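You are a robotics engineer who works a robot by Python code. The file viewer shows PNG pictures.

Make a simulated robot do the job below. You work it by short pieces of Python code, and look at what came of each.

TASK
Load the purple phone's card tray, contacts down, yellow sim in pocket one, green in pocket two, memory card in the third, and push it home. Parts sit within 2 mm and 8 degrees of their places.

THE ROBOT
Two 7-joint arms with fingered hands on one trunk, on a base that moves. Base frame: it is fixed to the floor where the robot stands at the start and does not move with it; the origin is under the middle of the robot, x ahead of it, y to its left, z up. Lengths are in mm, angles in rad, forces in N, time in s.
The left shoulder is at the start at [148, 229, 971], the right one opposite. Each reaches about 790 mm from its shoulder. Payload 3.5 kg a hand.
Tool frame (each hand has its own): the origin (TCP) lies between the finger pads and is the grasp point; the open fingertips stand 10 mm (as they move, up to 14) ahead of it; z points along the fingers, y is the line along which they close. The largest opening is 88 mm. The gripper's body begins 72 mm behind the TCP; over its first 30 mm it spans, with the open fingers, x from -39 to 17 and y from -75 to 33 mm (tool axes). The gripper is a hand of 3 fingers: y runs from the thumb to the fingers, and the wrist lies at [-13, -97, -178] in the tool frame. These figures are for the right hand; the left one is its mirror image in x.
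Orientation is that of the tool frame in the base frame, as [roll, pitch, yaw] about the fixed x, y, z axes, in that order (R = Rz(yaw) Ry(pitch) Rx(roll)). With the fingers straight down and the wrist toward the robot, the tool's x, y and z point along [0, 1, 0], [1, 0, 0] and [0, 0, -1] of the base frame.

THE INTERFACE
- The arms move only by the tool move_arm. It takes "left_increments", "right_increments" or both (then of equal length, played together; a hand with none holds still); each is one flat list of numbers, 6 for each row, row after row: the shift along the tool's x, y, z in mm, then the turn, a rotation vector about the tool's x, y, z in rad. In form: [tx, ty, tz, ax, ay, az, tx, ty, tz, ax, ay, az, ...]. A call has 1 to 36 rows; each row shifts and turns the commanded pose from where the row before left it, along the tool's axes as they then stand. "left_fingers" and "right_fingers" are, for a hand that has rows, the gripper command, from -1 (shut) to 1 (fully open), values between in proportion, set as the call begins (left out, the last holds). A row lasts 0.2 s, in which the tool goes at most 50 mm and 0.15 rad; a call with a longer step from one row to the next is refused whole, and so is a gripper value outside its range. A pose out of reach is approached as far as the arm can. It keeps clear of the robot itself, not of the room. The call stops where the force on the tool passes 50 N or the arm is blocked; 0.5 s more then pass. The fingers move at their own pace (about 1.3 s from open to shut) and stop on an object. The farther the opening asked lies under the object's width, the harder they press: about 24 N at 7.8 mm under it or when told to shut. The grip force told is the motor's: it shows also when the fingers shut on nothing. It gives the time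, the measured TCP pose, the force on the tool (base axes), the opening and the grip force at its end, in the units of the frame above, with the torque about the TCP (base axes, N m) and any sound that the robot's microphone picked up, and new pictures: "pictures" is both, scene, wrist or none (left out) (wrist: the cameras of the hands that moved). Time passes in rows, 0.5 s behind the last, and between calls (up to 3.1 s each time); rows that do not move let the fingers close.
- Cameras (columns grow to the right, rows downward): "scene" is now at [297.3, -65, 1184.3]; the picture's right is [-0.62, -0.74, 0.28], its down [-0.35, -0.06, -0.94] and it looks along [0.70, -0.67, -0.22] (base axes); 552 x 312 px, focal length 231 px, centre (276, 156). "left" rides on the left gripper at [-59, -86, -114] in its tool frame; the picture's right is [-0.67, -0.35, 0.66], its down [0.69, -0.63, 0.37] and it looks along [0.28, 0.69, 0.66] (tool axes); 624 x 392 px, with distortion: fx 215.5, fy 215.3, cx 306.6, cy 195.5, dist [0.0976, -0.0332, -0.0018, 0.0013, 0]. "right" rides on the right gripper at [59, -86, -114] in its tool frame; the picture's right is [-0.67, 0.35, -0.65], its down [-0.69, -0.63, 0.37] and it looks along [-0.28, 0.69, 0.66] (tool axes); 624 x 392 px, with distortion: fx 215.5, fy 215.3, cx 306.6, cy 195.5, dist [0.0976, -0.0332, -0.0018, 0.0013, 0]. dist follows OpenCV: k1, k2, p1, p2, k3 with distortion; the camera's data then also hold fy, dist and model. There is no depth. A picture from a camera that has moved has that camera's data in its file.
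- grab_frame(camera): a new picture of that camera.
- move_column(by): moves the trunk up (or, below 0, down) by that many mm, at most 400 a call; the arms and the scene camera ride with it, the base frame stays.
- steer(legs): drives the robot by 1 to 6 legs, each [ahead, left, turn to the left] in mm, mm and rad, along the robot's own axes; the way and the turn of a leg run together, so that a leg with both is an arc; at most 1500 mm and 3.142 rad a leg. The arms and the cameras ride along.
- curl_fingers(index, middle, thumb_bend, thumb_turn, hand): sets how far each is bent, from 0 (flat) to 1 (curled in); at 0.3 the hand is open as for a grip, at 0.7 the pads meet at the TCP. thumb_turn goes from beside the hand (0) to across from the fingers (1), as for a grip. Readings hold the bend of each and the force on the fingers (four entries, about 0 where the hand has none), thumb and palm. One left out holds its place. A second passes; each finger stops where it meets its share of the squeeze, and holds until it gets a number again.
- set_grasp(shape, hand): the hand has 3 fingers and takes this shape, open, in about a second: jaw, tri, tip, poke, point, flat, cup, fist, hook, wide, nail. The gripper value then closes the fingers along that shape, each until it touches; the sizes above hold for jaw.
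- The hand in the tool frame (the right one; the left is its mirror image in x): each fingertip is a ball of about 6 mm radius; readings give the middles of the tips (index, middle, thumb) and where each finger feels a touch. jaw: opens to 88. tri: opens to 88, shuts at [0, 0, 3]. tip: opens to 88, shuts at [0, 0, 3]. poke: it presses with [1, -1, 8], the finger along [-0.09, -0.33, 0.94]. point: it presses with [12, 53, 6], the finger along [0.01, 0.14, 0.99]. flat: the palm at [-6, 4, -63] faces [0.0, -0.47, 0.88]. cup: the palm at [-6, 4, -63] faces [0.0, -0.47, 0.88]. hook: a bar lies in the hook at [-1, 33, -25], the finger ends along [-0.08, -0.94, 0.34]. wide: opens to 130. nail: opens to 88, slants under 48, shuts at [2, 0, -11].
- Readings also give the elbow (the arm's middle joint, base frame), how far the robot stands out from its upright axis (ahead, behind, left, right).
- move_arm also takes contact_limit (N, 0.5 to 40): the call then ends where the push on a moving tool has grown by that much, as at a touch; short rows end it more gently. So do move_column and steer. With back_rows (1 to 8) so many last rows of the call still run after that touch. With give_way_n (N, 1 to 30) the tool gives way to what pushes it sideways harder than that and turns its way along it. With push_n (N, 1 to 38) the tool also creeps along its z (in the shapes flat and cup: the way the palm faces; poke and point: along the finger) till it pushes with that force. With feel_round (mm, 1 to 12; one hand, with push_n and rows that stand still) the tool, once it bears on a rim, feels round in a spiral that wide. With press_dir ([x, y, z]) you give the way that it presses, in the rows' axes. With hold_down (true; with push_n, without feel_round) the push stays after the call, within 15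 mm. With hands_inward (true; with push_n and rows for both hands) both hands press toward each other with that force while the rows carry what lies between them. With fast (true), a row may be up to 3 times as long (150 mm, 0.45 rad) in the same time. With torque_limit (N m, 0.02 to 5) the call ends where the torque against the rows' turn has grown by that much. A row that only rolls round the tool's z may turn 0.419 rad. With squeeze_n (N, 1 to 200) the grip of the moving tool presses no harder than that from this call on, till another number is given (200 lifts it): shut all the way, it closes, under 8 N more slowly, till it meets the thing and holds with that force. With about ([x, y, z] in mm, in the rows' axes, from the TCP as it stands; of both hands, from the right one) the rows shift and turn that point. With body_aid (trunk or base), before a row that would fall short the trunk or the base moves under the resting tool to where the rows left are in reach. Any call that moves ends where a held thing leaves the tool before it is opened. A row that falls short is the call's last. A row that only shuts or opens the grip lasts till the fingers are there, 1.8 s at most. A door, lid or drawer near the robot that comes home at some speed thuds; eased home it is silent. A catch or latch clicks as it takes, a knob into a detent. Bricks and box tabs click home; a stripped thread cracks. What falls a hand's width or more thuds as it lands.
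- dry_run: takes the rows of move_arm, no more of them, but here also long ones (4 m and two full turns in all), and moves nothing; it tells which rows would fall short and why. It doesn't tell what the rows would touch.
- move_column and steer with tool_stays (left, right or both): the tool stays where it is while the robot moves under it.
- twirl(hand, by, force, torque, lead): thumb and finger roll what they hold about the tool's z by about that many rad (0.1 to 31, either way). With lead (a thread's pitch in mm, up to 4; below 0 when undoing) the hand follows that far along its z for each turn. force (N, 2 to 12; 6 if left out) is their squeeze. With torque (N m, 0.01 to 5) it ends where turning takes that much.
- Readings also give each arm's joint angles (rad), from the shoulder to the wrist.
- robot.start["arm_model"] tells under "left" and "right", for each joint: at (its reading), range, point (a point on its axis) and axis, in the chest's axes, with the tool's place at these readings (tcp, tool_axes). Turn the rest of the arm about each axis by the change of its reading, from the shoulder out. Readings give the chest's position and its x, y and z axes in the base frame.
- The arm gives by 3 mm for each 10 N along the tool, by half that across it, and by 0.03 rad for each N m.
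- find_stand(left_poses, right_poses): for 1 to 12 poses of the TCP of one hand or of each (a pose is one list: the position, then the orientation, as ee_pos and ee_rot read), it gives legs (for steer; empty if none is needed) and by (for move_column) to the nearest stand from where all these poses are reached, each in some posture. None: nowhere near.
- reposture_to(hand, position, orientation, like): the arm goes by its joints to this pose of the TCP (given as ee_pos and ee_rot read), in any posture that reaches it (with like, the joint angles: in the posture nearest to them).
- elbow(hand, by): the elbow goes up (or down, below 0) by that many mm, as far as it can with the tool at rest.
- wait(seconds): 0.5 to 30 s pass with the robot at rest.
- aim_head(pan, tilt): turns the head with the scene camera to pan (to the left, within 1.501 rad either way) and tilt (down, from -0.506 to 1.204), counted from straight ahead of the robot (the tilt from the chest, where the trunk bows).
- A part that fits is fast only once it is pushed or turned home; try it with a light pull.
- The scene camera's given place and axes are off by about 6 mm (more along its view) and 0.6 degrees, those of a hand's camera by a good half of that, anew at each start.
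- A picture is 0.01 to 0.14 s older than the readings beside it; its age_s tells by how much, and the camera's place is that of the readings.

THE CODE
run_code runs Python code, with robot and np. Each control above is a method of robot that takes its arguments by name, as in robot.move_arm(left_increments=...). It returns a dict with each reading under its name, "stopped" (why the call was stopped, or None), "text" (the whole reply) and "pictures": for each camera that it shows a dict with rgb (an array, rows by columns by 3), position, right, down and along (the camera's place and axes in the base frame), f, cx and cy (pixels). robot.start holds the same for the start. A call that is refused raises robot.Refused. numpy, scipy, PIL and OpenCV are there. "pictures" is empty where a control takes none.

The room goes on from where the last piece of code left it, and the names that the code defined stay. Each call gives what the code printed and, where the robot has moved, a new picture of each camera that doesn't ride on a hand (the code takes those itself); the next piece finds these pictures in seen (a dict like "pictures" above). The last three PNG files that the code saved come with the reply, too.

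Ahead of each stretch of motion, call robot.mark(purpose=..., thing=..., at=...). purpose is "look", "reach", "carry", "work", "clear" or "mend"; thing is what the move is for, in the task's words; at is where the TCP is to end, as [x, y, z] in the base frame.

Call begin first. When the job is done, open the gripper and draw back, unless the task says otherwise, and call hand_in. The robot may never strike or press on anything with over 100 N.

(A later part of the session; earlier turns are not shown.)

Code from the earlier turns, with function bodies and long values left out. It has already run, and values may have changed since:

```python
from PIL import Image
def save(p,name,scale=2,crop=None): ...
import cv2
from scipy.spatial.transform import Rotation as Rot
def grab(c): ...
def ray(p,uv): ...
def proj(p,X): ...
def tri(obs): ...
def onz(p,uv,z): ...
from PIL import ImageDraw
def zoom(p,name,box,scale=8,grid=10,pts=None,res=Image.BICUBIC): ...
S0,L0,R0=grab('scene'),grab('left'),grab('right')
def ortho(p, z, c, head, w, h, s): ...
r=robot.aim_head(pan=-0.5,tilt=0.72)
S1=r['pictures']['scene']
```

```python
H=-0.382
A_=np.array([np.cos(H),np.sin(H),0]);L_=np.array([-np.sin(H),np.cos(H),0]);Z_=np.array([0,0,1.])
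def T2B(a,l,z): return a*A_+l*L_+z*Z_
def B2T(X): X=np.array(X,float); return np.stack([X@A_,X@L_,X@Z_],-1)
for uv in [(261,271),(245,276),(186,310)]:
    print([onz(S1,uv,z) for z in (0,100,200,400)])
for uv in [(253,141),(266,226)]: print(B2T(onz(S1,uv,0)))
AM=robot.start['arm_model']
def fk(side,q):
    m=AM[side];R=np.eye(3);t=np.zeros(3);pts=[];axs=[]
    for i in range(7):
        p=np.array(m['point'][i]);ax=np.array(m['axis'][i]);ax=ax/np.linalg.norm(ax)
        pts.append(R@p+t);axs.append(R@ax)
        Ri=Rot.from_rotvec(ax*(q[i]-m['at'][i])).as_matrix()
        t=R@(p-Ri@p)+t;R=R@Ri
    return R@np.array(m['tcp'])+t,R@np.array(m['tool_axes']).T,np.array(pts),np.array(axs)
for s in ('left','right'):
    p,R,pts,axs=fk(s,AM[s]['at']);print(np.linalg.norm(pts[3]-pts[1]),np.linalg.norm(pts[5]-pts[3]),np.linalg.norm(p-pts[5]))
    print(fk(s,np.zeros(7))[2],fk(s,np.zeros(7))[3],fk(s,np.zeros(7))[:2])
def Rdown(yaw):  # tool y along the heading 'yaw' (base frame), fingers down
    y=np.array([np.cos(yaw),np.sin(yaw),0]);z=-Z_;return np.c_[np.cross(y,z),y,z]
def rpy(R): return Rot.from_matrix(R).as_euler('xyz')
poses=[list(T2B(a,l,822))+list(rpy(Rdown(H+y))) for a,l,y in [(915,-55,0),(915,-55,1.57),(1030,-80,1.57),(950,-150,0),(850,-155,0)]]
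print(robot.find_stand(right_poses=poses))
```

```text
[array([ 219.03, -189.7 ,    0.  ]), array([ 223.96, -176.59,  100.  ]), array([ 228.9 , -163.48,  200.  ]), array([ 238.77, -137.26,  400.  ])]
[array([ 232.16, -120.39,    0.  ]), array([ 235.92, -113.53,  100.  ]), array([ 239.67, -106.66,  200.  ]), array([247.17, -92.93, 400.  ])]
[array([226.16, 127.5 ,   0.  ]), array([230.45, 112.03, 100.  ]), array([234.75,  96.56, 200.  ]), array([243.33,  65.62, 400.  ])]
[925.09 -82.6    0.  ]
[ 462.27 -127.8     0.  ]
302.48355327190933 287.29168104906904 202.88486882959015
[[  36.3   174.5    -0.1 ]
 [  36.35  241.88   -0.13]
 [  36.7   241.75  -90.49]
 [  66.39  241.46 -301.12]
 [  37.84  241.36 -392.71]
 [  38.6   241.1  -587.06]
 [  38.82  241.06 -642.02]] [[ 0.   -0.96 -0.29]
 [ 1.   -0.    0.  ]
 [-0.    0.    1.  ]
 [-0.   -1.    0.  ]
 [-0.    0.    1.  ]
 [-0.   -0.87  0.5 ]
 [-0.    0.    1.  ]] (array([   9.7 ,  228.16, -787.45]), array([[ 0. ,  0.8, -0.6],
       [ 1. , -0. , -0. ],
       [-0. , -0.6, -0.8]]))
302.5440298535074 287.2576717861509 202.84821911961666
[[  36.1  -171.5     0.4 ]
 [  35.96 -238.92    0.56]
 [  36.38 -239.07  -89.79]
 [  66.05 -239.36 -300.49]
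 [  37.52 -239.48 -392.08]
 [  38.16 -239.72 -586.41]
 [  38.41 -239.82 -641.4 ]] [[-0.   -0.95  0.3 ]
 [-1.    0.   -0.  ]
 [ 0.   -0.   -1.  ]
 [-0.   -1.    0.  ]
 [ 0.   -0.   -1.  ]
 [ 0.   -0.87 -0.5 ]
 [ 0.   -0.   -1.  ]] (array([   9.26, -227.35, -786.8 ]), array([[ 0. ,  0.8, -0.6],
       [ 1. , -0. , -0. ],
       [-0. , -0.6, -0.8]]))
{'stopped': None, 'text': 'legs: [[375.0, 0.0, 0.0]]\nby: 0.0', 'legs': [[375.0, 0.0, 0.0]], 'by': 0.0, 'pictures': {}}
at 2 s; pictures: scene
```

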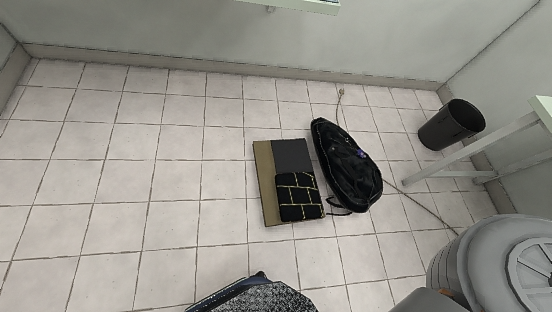

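```python
from scipy.optimize import least_squares
CH0=np.array(robot.start['chest position']);CR0=np.array(robot.start['chest axes']).T
def ik(side,p,R,q0,chest,w=30):
    cp,cR=chest;pl=cR.T@(p-cp);Rl=cR.T@R
    rg=np.array(AM[side]['range']);mid=rg.mean(1);half=(rg[:,1]-rg[:,0])/2
    def f(q):
        a,b,_,_=fk(side,q)
        return np.r_[a-pl,200*Rot.from_matrix(b@Rl.T).as_rotvec(),1.0*((q-mid)/half)**3]
    s=least_squares(f,np.clip(q0,rg[:,0]+1e-3,rg[:,1]-1e-3),bounds=(rg[:,0],rg[:,1]),max_nfev=60)
    q=s.x;e=np.linalg.norm(s.fun[:6]);mg=np.minimum(q-rg[:,0],rg[:,1]-q).min()
    return q,e,mg,cR@fk(side,q)[2][3]+cp
def chest_at(a0,l0,h):
    Rz=Rot.from_euler('z',H+h).as_matrix();return T2B(a0,l0,0)+Rz@CH0,Rz@CR0
import time;t=time.time()
for st in [(330,170,0),(400,170,0),(400,170,-.3),(470,190,-.3)]:
    ch=chest_at(*st);print(st)
    for (a,l) in [(900,-100),(1020,-100)]:
        q=np.array(AM['right']['at']);out=[]
        q=ik('right',T2B(a,l,825),Rdown(H),q,ch)[0];q00=q.copy()
        for ys in ([0,.5,1,1.57,2.1,2.6,3.14],[-.5,-1,-1.57,-2.1]):
            q=q00.copy()
            for y in ys:
                q,e,mg,el=ik('right',T2B(a,l,825),Rdown(H+y),q,ch);out.append((y,round(e),round(mg,2),round(el[2])))
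        print(a,l,q00,sorted(out))
print(time.time()-t)
```

```text
(330, 170, 0)
900 -100 [ 1.38  1.55 -0.74  2.16  1.64 -1.56  1.49] [(-2.1, 50, np.float64(0.0), 1141), (-1.57, 0, np.float64(0.0), 1163), (-1, 0, np.float64(0.18), 1070), (-0.5, 0, np.float64(0.35), 1019), (0, 0, np.float64(0.35), 984), (0.5, 0, np.float64(0.48), 962), (1, 0, np.float64(0.68), 907), (1.57, 0, np.float64(0.28), 909), (2.1, 9, np.float64(0.0), 921), (2.6, 44, np.float64(0.0), 970), (3.14, 52, np.float64(0.0), 1038)]
1020 -100 [ 1.63  1.28 -0.96  1.63  1.59 -1.47  1.21] [(-2.1, 25, np.float64(0.0), 1069), (-1.57, 0, np.float64(0.1), 1061), (-1, 0, np.float64(0.53), 1029), (-0.5, 0, np.float64(0.89), 989), (0, 0, np.float64(0.88), 962), (0.5, 0, np.float64(1.02), 922), (1, 0, np.float64(0.8), 890), (1.57, 0, np.float64(0.46), 921), (2.1, 12, np.float64(0.03), 980), (2.6, 37, np.float64(0.0), 986), (3.14, 50, np.float64(0.0), 980)]
(400, 170, 0)
900 -100 [ 0.99  1.64 -0.3   2.4   1.71 -1.64  1.62] [(-2.1, 75, np.float64(0.0), 1157), (-1.57, 21, np.float64(0.0), 1182), (-1, 0, np.float64(0.0), 1090), (-0.5, 0, np.float64(0.08), 1026), (0, 0, np.float64(0.11), 968), (0.5, 0, np.float64(0.24), 971), (1, 0, np.float64(0.42), 920), (1.57, 0, np.float64(0.26), 914), (2.1, 9, np.float64(0.0), 932), (2.6, 39, np.float64(0.0), 1005), (3.14, 44, np.float64(0.0), 1073)]
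1020 -100 [ 1.52  1.45 -0.88  1.96  1.61 -1.52  1.38] [(-2.1, 34, np.float64(0.0), 1120), (-1.57, 0, np.float64(0.0), 1120), (-1, 0, np.float64(0.31), 1056), (-0.5, 0, np.float64(0.56), 1009), (0, 0, np.float64(0.55), 983), (0.5, 0, np.float64(0.68), 957), (1, 0, np.float64(0.7), 900), (1.57, 0, np.float64(0.31), 908), (2.1, 9, np.float64(0.0), 922), (2.6, 46, np.float64(0.0), 954), (3.14, 56, np.float64(0.0), 1010)]
(400, 170, -0.3)
900 -100 [-0.76  2.57  1.33  2.    1.61 -1.1   1.48] [(-2.1, 138, np.float64(0.0), 1096), (-1.57, 95, np.float64(0.0), 1065), (-1, 59, np.float64(0.0), 1052), (-0.5, 26, np.float64(0.0), 1048), (0, 0, np.float64(0.0), 1075), (0.5, 0, np.float64(0.04), 1082), (1, 0, np.float64(0.02), 1059), (1.57, 25, np.float64(0.0), 1028), (2.1, 61, np.float64(0.0), 1023), (2.6, 92, np.float64(0.0), 1028), (3.14, 114, np.float64(0.0), 1044)]
1020 -100 [ 1.8   0.9  -1.05  1.62  1.55 -1.55  1.29] [(-2.1, 35, np.float64(0.0), 1066), (-1.57, 0, np.float64(0.1), 1063), (-1, 0, np.float64(0.49), 1041), (-0.5, 0, np.float64(0.92), 991), (0, 0, np.float64(0.89), 953), (0.5, 0, np.float64(1.01), 918), (1, 0, np.float64(0.85), 891), (1.57, 0, np.float64(0.53), 919), (2.1, 12, np.float64(0.06), 981), (2.6, 35, np.float64(0.0), 986), (3.14, 50, np.float64(0.0), 983)]
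(470, 190, -0.3)
900 -100 [-0.52  2.38  1.1   2.29  1.58 -1.05  1.56] [(-2.1, 112, np.float64(0.0), 1129), (-1.57, 64, np.float64(0.0), 1103), (-1, 21, np.float64(0.0), 1059), (-0.5, 0, np.float64(0.03), 1102), (0, 0, np.float64(0.18), 1097), (0.5, 0, np.float64(0.25), 1090), (1, 0, np.float64(0.23), 1073), (1.57, 0, np.float64(0.0), 1048), (2.1, 20, np.float64(0.0), 1015), (2.6, 50, np.float64(0.0), 1015), (3.14, 69, np.float64(0.0), 1037)]
1020 -100 [ 1.73  1.11 -1.02  1.95  1.59 -1.58  1.42] [(-2.1, 27, np.float64(0.0), 1142), (-1.57, 0, np.float64(0.0), 1121), (-1, 0, np.float64(0.32), 1074), (-0.5, 0, np.float64(0.58), 1013), (0, 0, np.float64(0.57), 972), (0.5, 0, np.float64(0.68), 940), (1, 0, np.float64(0.74), 898), (1.57, 0, np.float64(0.34), 907), (2.1, 5, np.float64(0.0), 923), (2.6, 43, np.float64(0.0), 951), (3.14, 56, np.float64(0.0), 1004)]
19.233695030212402
at 2 s; pictures: none, as the robot has not moved
```

```python
robot.mark(purpose='reach',thing='card tray and cards of the purple phone',at=[471,-529,1098])
r=robot.steer(legs=[[200,0,0],[147,70,-0.462]])
print(r['text'])
```

```text
t: 5.1
left_ee_pos: [775.6, -217.1, 1099.7]
left_ee_rot: [-3.141, -0.002, 1.114]
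left_wrist_force: [0.5, -0.1, -0.9]
left_wrist_torque: [0.01, -0.03, -0.01]
left_width: 87.7
left_grip_force: 0.1
left_shape: jaw
left_bend: [0.3, 0.3, 0.3, 0.97]
left_finger forces: [0.1, 0.0, 0.0, 0.0, 0.0, 0.1]
left_fingertips: [[-4.9, 48.5, 2.0], [8.7, 50.3, 3.4], [0.0, -49.6, 1.5]]
left_joint angles: [2.953, 0.75, -1.592, 1.518, -1.852, 1.904, -2.403]
left_elbow: [751.2, 117.0, 1220.3]
right_ee_pos: [473.0, -526.9, 1097.8]
right_ee_rot: [-3.14, 0.0, 1.113]
right_wrist_force: [-0.1, 0.7, -0.4]
right_wrist_torque: [0.01, -0.02, 0.02]
right_width: 87.4
right_grip_force: 0.0
right_shape: jaw
right_bend: [0.3, 0.3, 0.3, 0.97]
right_finger forces: [0.0, 0.0, 0.0, 0.1, 0.0, 0.0]
right_fingertips: [[5.0, 49.4, 2.5], [-8.6, 49.6, 2.8], [-0.2, -50.1, 1.0]]
right_joint angles: [1.649, 2.541, -0.6, 1.784, 2.868, -1.881, 0.682]
right_elbow: [177.9, -396.4, 1096.0]
trunk travel left (down, up): [-54.0, 400.0]
robot x, y, heading: [359.1, 34.7, -0.462]
stands out: [549.0, 247.0, 303.0, 542.0]
chest position: [444.0, -8.3, 954.0]
chest axes: [[0.8186, -0.4031, -0.4092], [0.4424, 0.8968, 0.0016], [0.3663, -0.1824, 0.9124]]
head pan, tilt: [-0.501, 0.719]
at 5 s; pictures: scene
```

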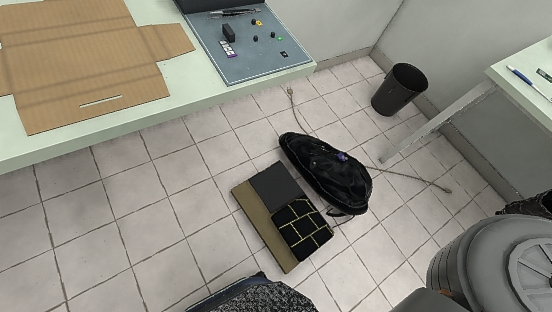

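```python
S2=grab('scene')
robot.mark(purpose='look',thing='purple phone, card tray and cards',at=[473,-526.9,1097.8])
r=robot.aim_head(pan=-0.45,tilt=0.35)
S3=r['pictures']['scene'];L1=grab('left');R1=grab('right')
def boxof(p,pts,m=5):
    uv=proj(p,pts);h,w=p['rgb'].shape[:2]
    return (max(0,int(uv[:,0].min())-m),max(0,int(uv[:,1].min())-m),min(w,int(uv[:,0].max())+m),min(h,int(uv[:,1].max())+m))
area=[T2B(a,l,z) for a in (825,1100) for l in (-10,-210) for z in (818,)]+[T2B(1100,-10,855),T2B(1100,-210,855)]
for p,n in ((S3,'a'),(L1,'b'),(R1,'c')):
    b=boxof(p,area);print(b,B2T(p['position']));zoom(p,n+'.png',b,8)
```

```text
(191, 85, 335, 204) [ 613.28   98.52 1137.2 ]
(348, 54, 613, 230) [ 711.27   35.94 1212.9 ]
(83, 19, 274, 167) [ 554.75 -248.84 1211.9 ]
at 6 s; pictures: scene, a.png, c.png
```

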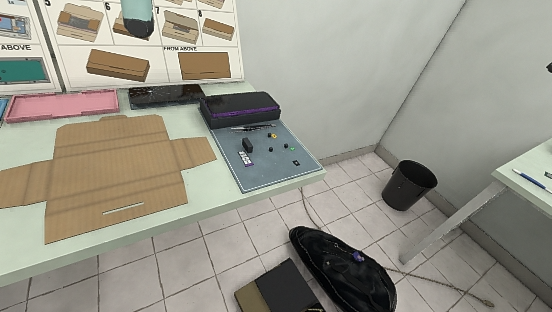

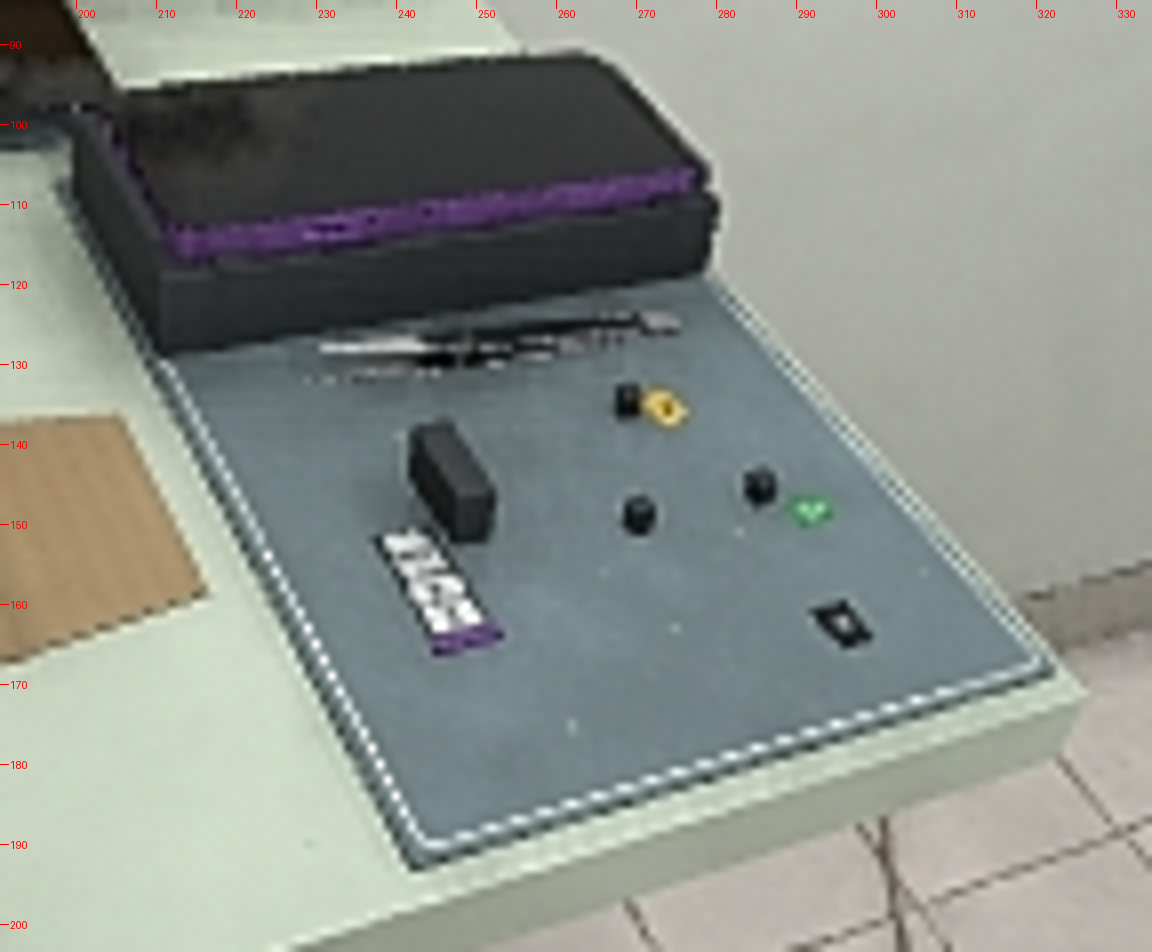

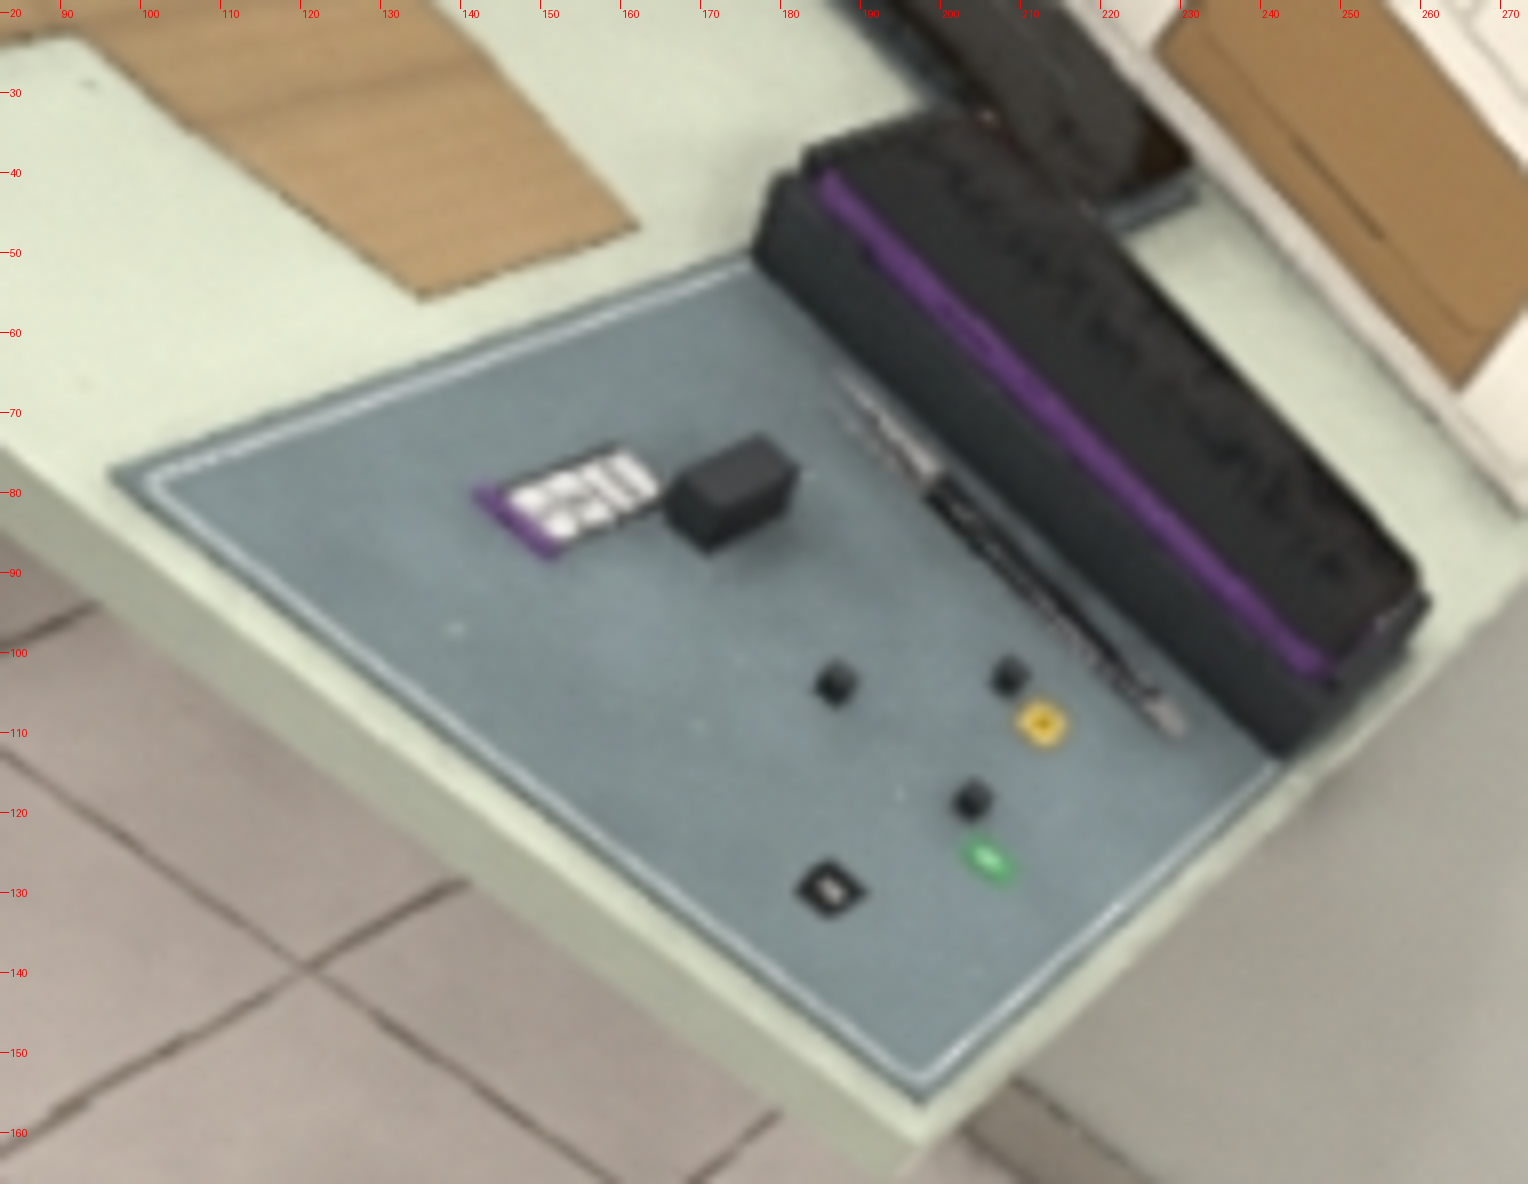

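```python
zoom(L1,'b.png',(380,70,580,220),7)
def orthoT(p,z,a,l,w,h,s): return ortho(p,z,T2B(a,l,0),H,w,h,s)
Image.fromarray(np.hstack([orthoT(p,819,930,-105,190,230,3) for p in (S2,R1,L1)])).save('a.png')
```

```text
at 6 s; pictures: b.png, a.png
```

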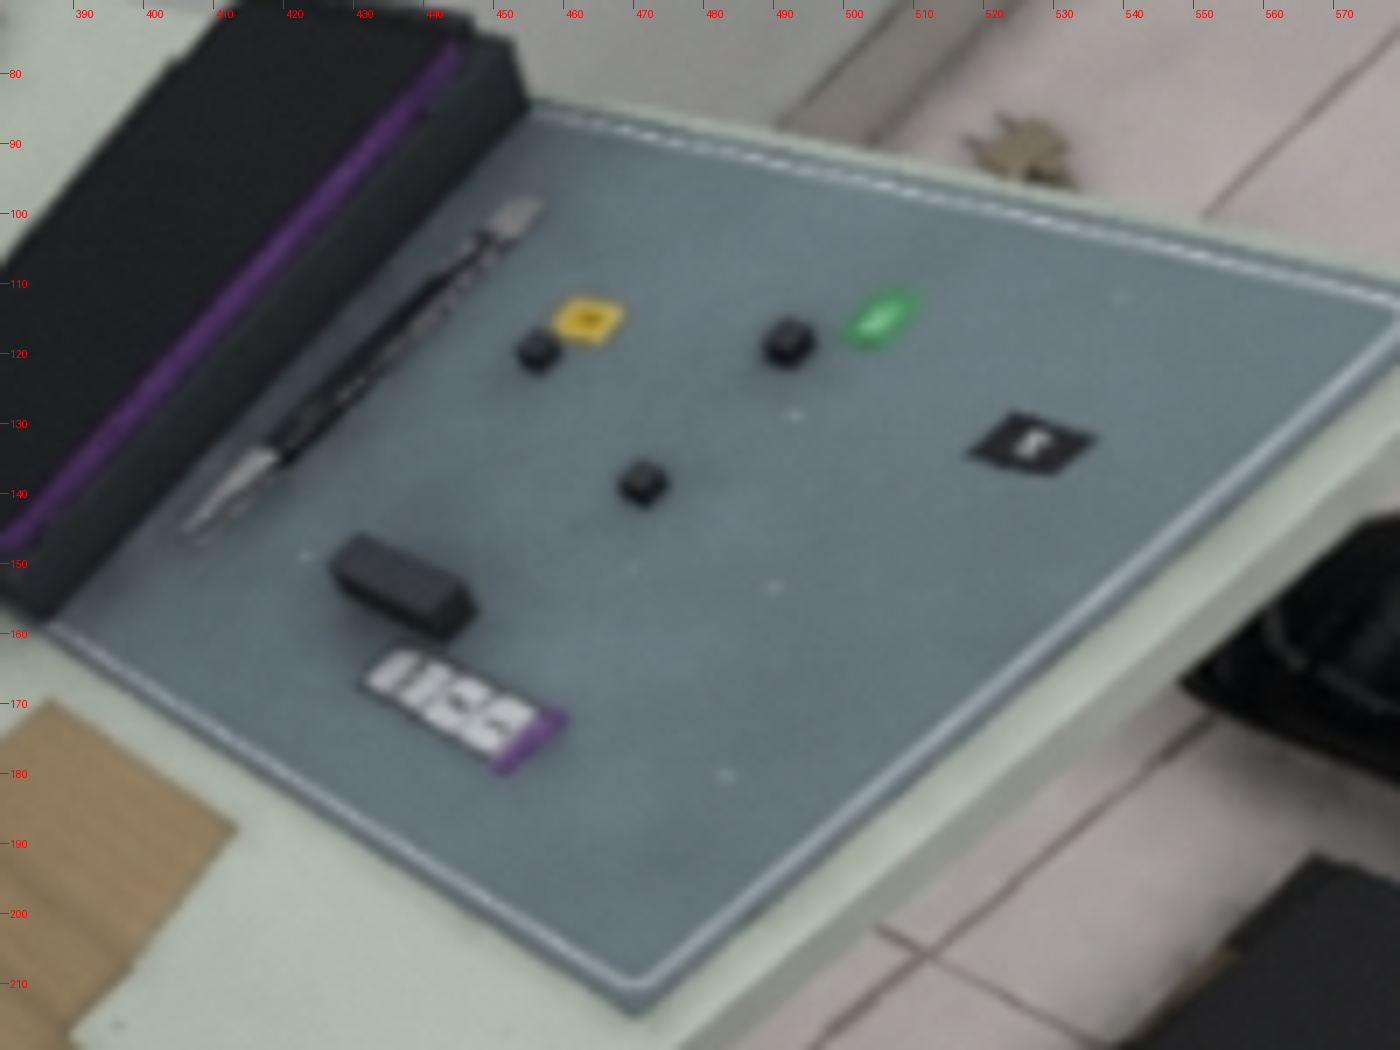

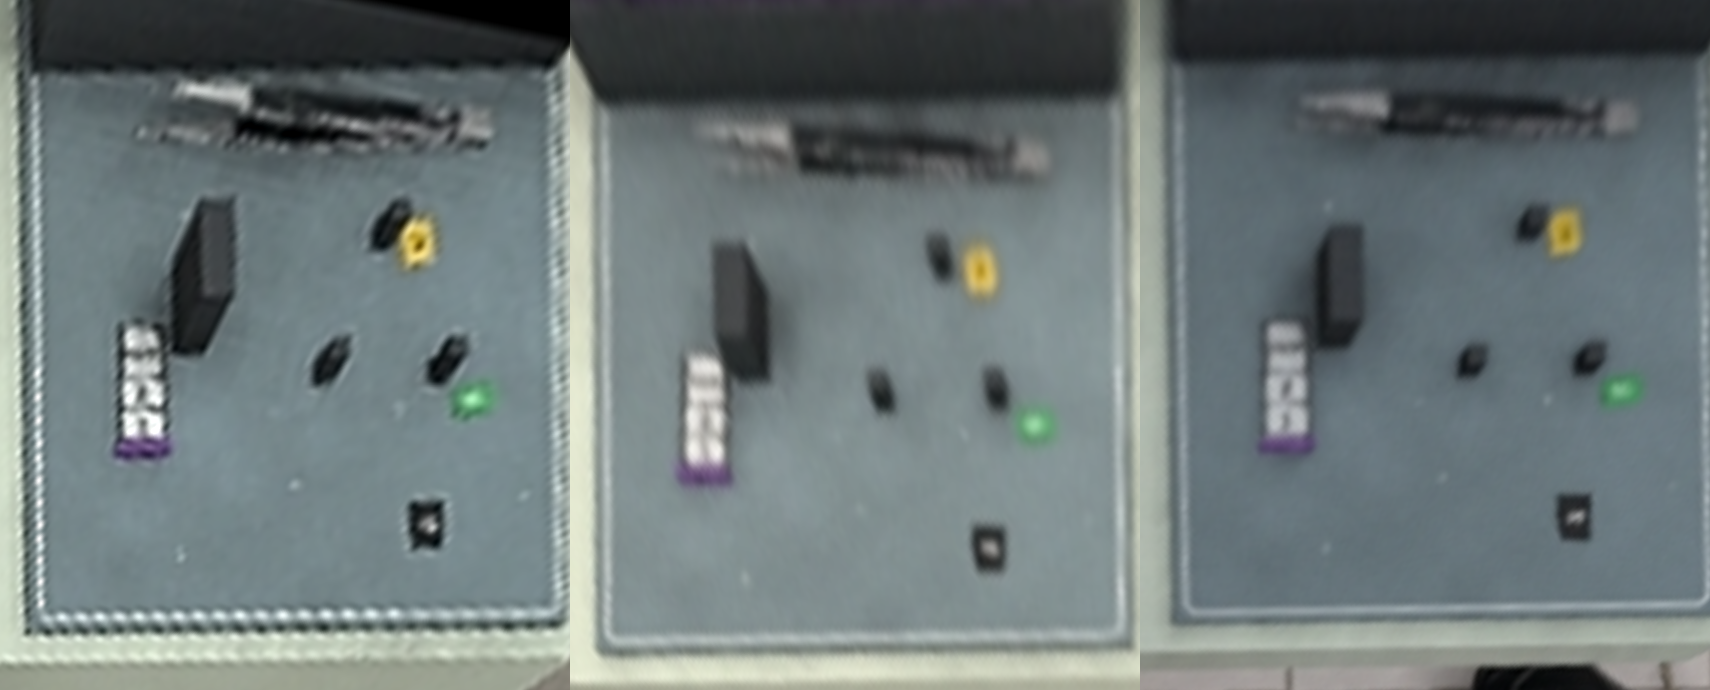

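```python
ST={}
def upd(r):
    ST.update({k:v for k,v in r.items() if k not in('pictures',)});return r
def pose(s='right'): return np.array(ST[s+'_ee_pos'],float),Rot.from_euler('xyz',ST[s+'_ee_rot']).as_matrix()
def yawof(R): 
    y=R[:,1];return (np.arctan2(y[1],y[0])-H+np.pi)%(2*np.pi)-np.pi
def rep(r,s='right'):
    p,R=pose(s)
    print('t',r.get('t'),'stop',r.get('stopped'),'| T',B2T(p),'yaw %.3f'%yawof(R),'ztool',B2T(R[:,2]).round(3).tolist(),'| F',B2T(r[s+'_wrist_force']),'w',r[s+'_width'],'g',r[s+'_grip_force'])
    print('   tips',r[s+'_fingertips'],'ff',r[s+'_finger forces'],'q',r[s+'_joint angles'])
    known=('left_','right_','t:','trunk','robot x','stands','chest','head')
    for line in r['text'].split('\n'):
        if not line.startswith(known) or 'touch' in line: print('   >>',line)
def rows_from(poses,p0,R0):
    out=[]
    for p,R in poses:
        out+=list(R0.T@(p-p0))+list(Rot.from_matrix(R0.T@R).as_rotvec());p0,R0=p,R
    return [float(x) for x in out]
from scipy.interpolate import PchipInterpolator
def path(p0,R0,wps,v=35,w=0.12,nmin=2):
    # smooth path through waypoints [(p,R)], eased at both ends
    Ps=np.array([p0]+[x[0] for x in wps]);Rs=[R0]+[x[1] for x in wps]
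    rv=np.array([Rot.from_matrix(R@R0.T).as_rotvec() for R in Rs])
    d=np.maximum(np.maximum(np.linalg.norm(np.diff(Ps,axis=0),axis=1)/v,np.linalg.norm(np.diff(rv,axis=0),axis=1)/w),1e-3)
    s=np.r_[0,np.cumsum(d)];f=PchipInterpolator(s,np.c_[Ps,rv])
    n=max(nmin,int(np.ceil(s[-1]*1.0))+1)
    while True:
        prof=np.minimum(1,np.minimum(np.arange(n)+.6,np.arange(n)[::-1]+.5)/2.2);u=np.cumsum(prof)/prof.sum()*s[-1]
        X=f(u);X0=np.vstack([f(0),X]);dd=np.diff(X0,axis=0)
        if np.linalg.norm(dd[:,:3],axis=1).max()<=min(49,v*1.25) and np.linalg.norm(dd[:,3:],axis=1).max()<=min(.147,w*1.25): break
        n+=1
    return [(x[:3],Rot.from_rotvec(x[3:]).as_matrix()@R0) for x in X]
def go(wps,s='right',v=35,w=.12,open_=None,dry=False,nmin=2,pics='wrist',start=None,**kw):
    p0,R0=start if start is not None else pose(s)
    rows=rows_from(path(p0,R0,wps,v,w,nmin),p0,R0)
    a={s+'_increments':rows}
    if dry: print(len(rows)//6,robot.dry_run(**a)['text']);return
    if open_ is not None: a[s+'_fingers']=float(np.clip(open_/44-1,-1,1))
    r=upd(robot.move_arm(pictures=pics,**a,**kw));rep(r,s);return r
VIEWS=[]
def look(s='right',tag=''):
    r=robot.grab_frame(camera=s);p=dict(r['pictures'][s]);p['tag']=tag;p['cam']=s
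    if s!='scene': p['tcp'],p['R']=pose(s);p['tips']=np.array(ST[s+'_fingertips'])
    VIEWS.append(p);return p
upd(r)
R1['tcp'],R1['R']=pose('right');L1['tcp'],L1['R']=pose('left')
tgt=[(T2B(900,-160,960),Rdown(H)),(T2B(950,-148,895),Rdown(H))]
go(tgt,dry=True)
robot.mark(purpose='reach',thing='yellow sim',at=list(T2B(950,-148,895)))
r=upd(robot.set_grasp(shape='nail',hand='right'));rep(r)
r=go(tgt,open_=23,v=38)
V1=look();save(V1,'a.png',2.5)
```

```text
13 every row is in reach
right fingertips at the last pose, as now bent (base frame): [[873.0, -505.0, 896.0], [869.0, -518.0, 895.0], [779.0, -472.0, 897.0]]
t 7.2 stop None | T [ 635.77 -312.63 1097.6 ] yaw -0.076 ztool [-0.003, 0.0, -1.0] | F [-0.93 -0.37 -0.3 ] w 86.1 g 0.0
   tips [[-0.2, 48.2, 2.3], [-8.4, -2.6, -38.6], [-0.2, -50.1, 1.0]] ff [0.0, 0.1, 0.0, 0.0, 0.0, 0.0] q [1.649, 2.539, -0.6, 1.784, 2.868, -1.881, 0.682]
t 10.7 stop None | T [ 948.29 -147.1   899.  ] yaw -0.004 ztool [0.001, 0.002, -1.0] | F [ 0.37 -0.39  0.1 ] w 23.1 g 0.1
   tips [[1.3, 18.3, -10.9], [-8.7, -2.8, -39.9], [1.2, -18.4, -10.9]] ff [0.0, 0.0, 0.1, 0.0, 0.0, 0.0] q [1.47, 1.162, -0.407, 1.749, 1.782, -2.033, 1.314]
   >> right joints allow a turn about the tool's z of: [1.92, -1.571]
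at 11 s; pictures: scene, a.png
```

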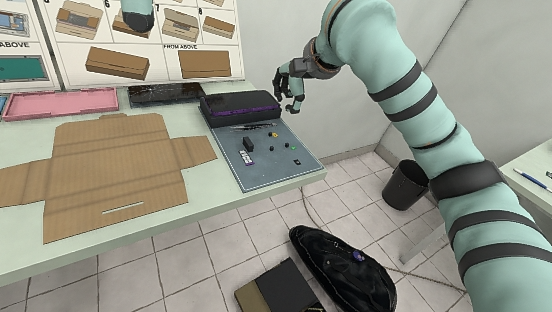

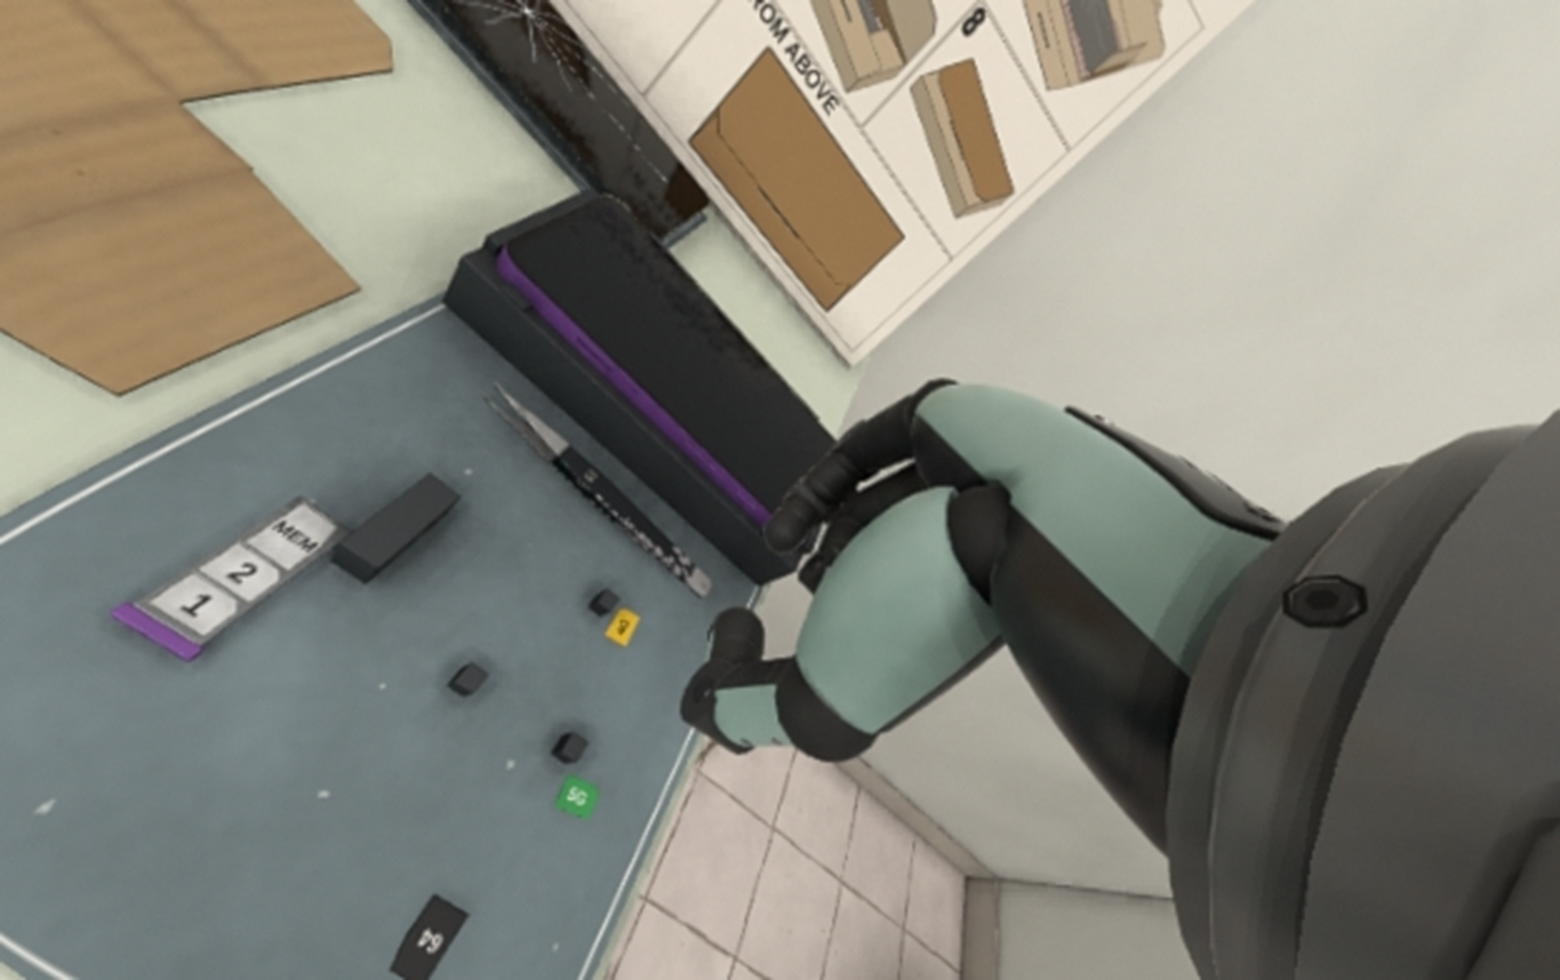

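```python
print(ST['chest position'],ST['chest axes'],ST['trunk travel left (down, up)'],ST['left_ee_pos'],ST['right_elbow'])
def otop(p,z,a,l,w,h,s,grid=5,polys=None,gain=None):
    im=orthoT(p,z,a,l,w,h,s)
    if gain: im=np.clip((im.astype(float)-gain[0])*255/(gain[1]-gain[0]),0,255).astype(np.uint8)
    im=Image.fromarray(im);d=ImageDraw.Draw(im)
    px=lambda aa,ll:((l-ll+w/2)*s,(a-aa+h/2)*s)
    if grid:
        for ll in np.arange(np.ceil((l-w/2)/grid)*grid,l+w/2,grid):
            X=px(0,ll)[0];d.line([(X,0),(X,8)],fill=(255,0,0));d.text((X+2,8),'%g'%ll,fill=(255,0,0))
        for aa in np.arange(np.ceil((a-h/2)/grid)*grid,a+h/2,grid):
            Y=px(aa,0)[1];d.line([(0,Y),(8,Y)],fill=(255,0,0));d.text((10,Y-5),'%g'%aa,fill=(255,0,0))
    for pl in polys or []:
        d.line([px(q[0],q[1]) for q in list(pl)+[pl[0]]],fill=(255,0,0))
    return np.array(im)
def sv(ims,name): 
    h=max(i.shape[0] for i in ims);Image.fromarray(np.hstack([np.pad(i,((0,h-i.shape[0]),(0,4),(0,0))) for i in ims])).save(name)
sv([otop(V1,819,925,-105,180,210,6,10)],'a.png')
c={k:B2T(onz(V1,np.array(uv)/2.5,819)) for k,uv in dict(y=(622,627),g=(577,798),m=(430,940),t=(228,578)).items()};print(c)
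sv([otop(V1,819,*c[k][:2],24,24,20) for k in 'ygm'],'b.png')
sv([otop(V1,819,*c['t'][:2],36,56,18)],'c.png')
```

```text
[445.8, -9.5, 951.3] [[0.8167, -0.4024, -0.4136], [0.4424, 0.8968, 0.0011], [0.3705, -0.1839, 0.9105]] [-54.0, 400.0] [776.1, -217.2, 1099.4] [499.1, -530.5, 925.6]
{'y': array([ 955.82, -148.09,  819.  ]), 'g': array([ 903.1 , -167.23,  819.  ]), 'm': array([ 861.29, -151.54,  819.  ]), 't': array([901.95, -53.67, 819.  ])}
at 11 s; pictures: a.png, b.png, c.png
```

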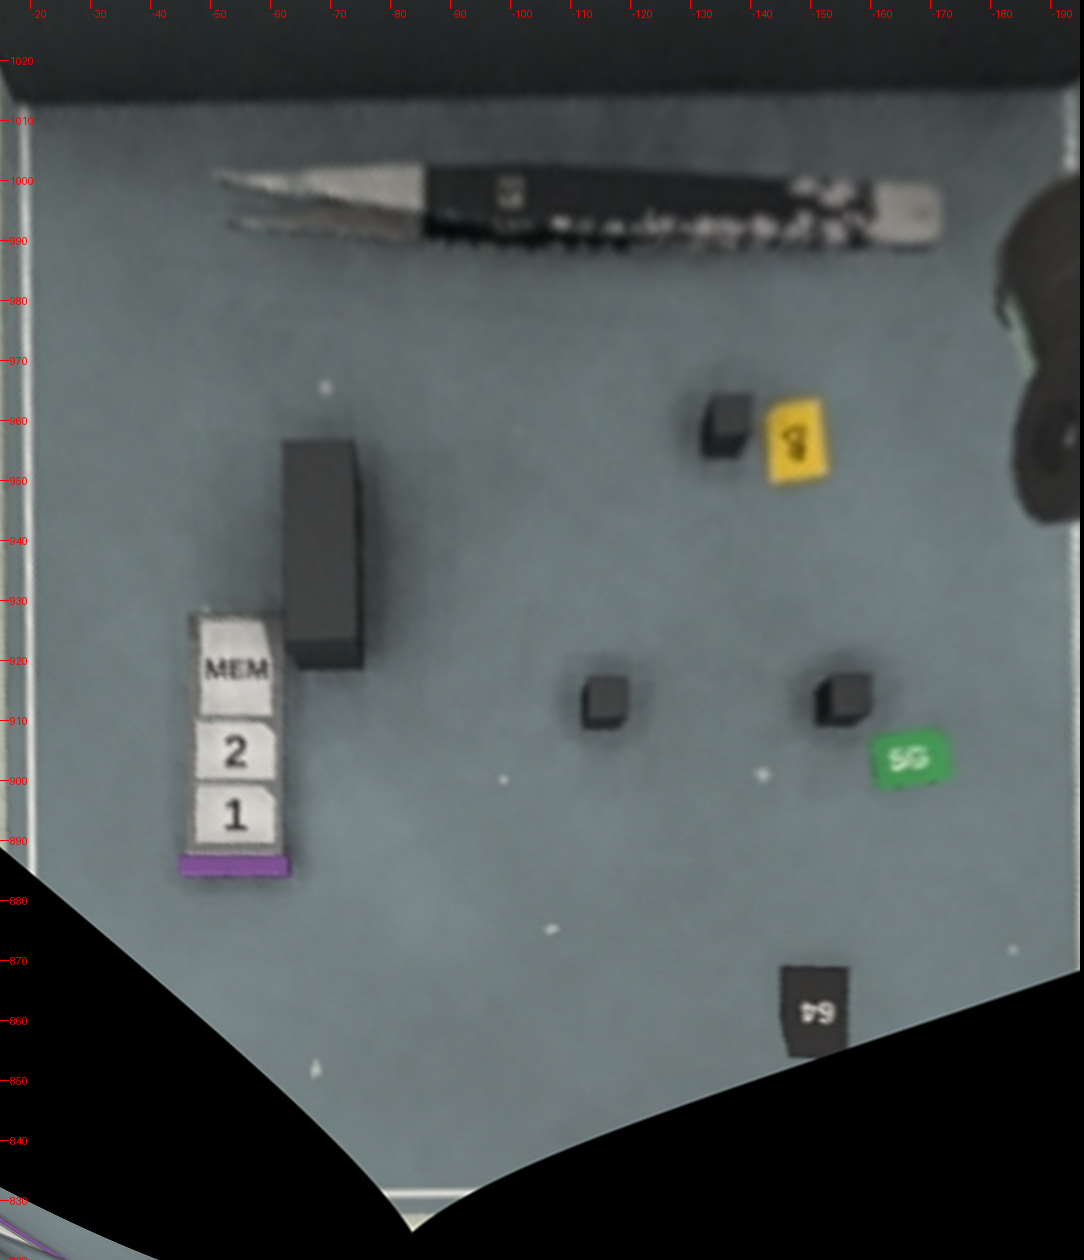

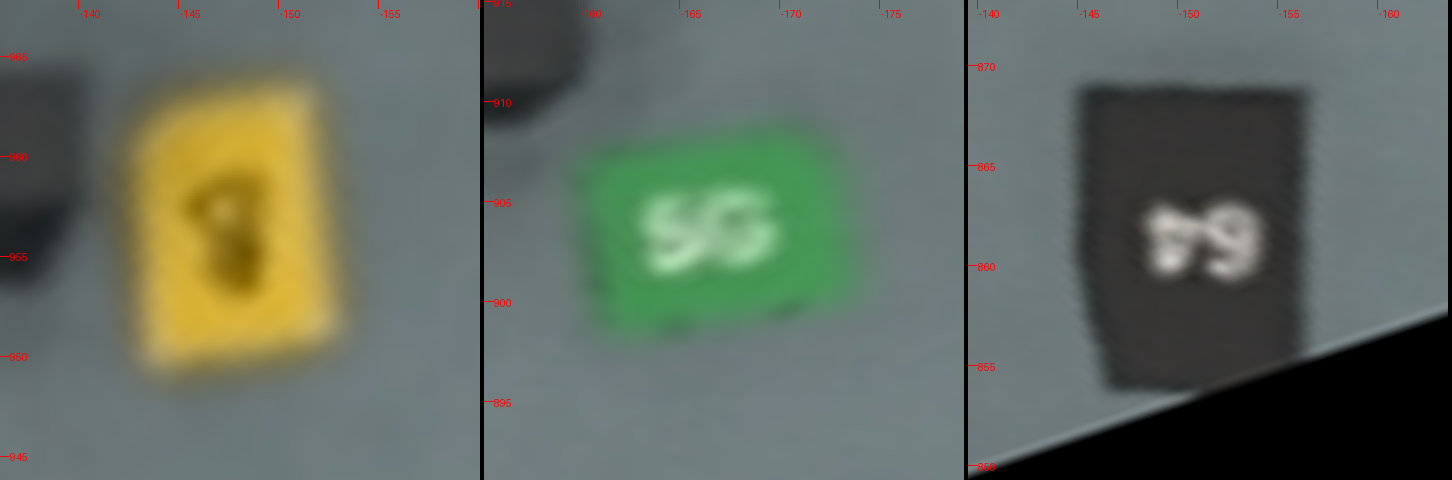

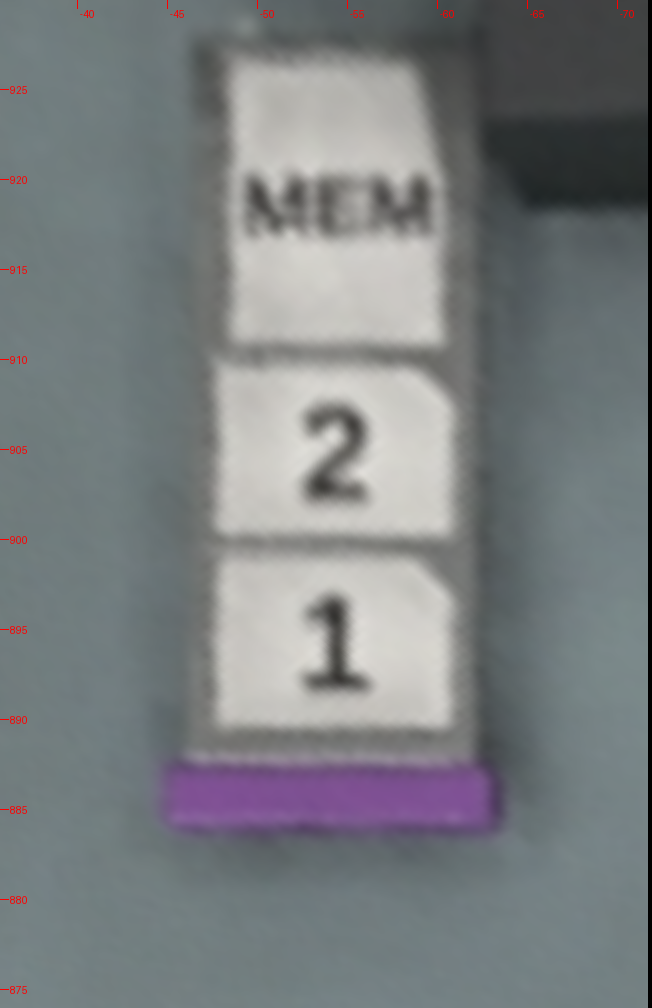

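```python
r=robot.grab_frame(camera='right');print(r.keys());print(r['text'])
p=r['pictures']['right']
for q in (R1,V1,p):
    tcp,Rt=(q['tcp'],q['R']) if 'tcp' in q else pose()
    print(Rt.T@(q['position']-tcp),(Rt.T@np.array([q['right'],q['down'],q['along']]).T).T.round(4).tolist())
print(np.abs(p['rgb'].astype(int)-V1['rgb']).mean())
tipsW=V1['tcp']+V1['tips']@V1['R'].T
zoom(V1,'a.png',(260,160,380,310),7,10,pts=proj(V1,tipsW))
zoom(V1,'b.png',(180,80,330,230),7,10)
for y in (-1.57,-2.0,-2.6,-3.1,1.57,2.0,2.6,3.1):
    p0,R0=pose()
    rows=rows_from([(p0+(T2B(880,-120,840)-p0)*k/4,Rdown(H+y*k/4)) for k in range(1,5)],p0,R0)
    print(y,robot.dry_run(right_increments=rows)['text'].split('right fingertips')[0])
```

```text
dict_keys(['stopped', 'text', 'taken', 'pictures'])
taken
[  57.52  -85.83 -114.08] [[-0.6726, 0.3469, -0.6537], [-0.6835, -0.63, 0.3688], [-0.2839, 0.6948, 0.6607]]
[  58.55  -85.68 -114.93] [[-0.6688, 0.3475, -0.6572], [-0.6859, -0.6293, 0.3654], [-0.2868, 0.6951, 0.6592]]
[  58.55  -85.68 -114.93] [[-0.6688, 0.3475, -0.6572], [-0.6859, -0.6293, 0.3654], [-0.2868, 0.6951, 0.6592]]
7.0448636185243325
-1.57 every row is in reach

-2.0 right hand would fall short: row 4 (row 4: joint 3, 7 at its end (1 is at the shoulder); short by 11.0 mm and 0.192 rad; another posture of the arm reaches the last pose; with body_aid the robot looks for a place from which the rows are in reach)

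-2.6 right hand would fall short: row 3, 4 (row 3: joint 3, 7 at its end (1 is at the shoulder); short by 5.0 mm and 0.105 rad; another posture of the arm reaches the last pose; with body_aid the robot looks for a place from which the rows are in reach)

-3.1 right hand would fall short: row 3, 4 (row 3: joint 3, 7 at its end (1 is at the shoulder); short by 15.0 mm and 0.454 rad; another posture of the arm reaches the last pose; with body_aid the robot looks for a place from which the rows are in reach)

1.57 every row is in reach

2.0 right hand would fall short: row 4 (row 4: joint 5 at its end (1 is at the shoulder); short by 4.0 mm and 0.087 rad; another posture of the arm reaches the last pose; with body_aid the robot looks for a place from which the rows are in reach)

2.6 right hand would fall short: row 3, 4 (row 3: joint 5 at its end (1 is at the shoulder); short by 4.0 mm and 0.087 rad; another posture of the arm reaches the last pose; with body_aid the robot looks for a place from which the rows are in reach)

3.1 right hand would fall short: row 3, 4 (row 3: joint 5 at its end (1 is at the shoulder); short by 15.0 mm and 0.489 rad; another posture of the arm reaches the last pose; with body_aid the robot looks for a place from which the rows are in reach)
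at 11 s; pictures: scene, a.png, b.png
```

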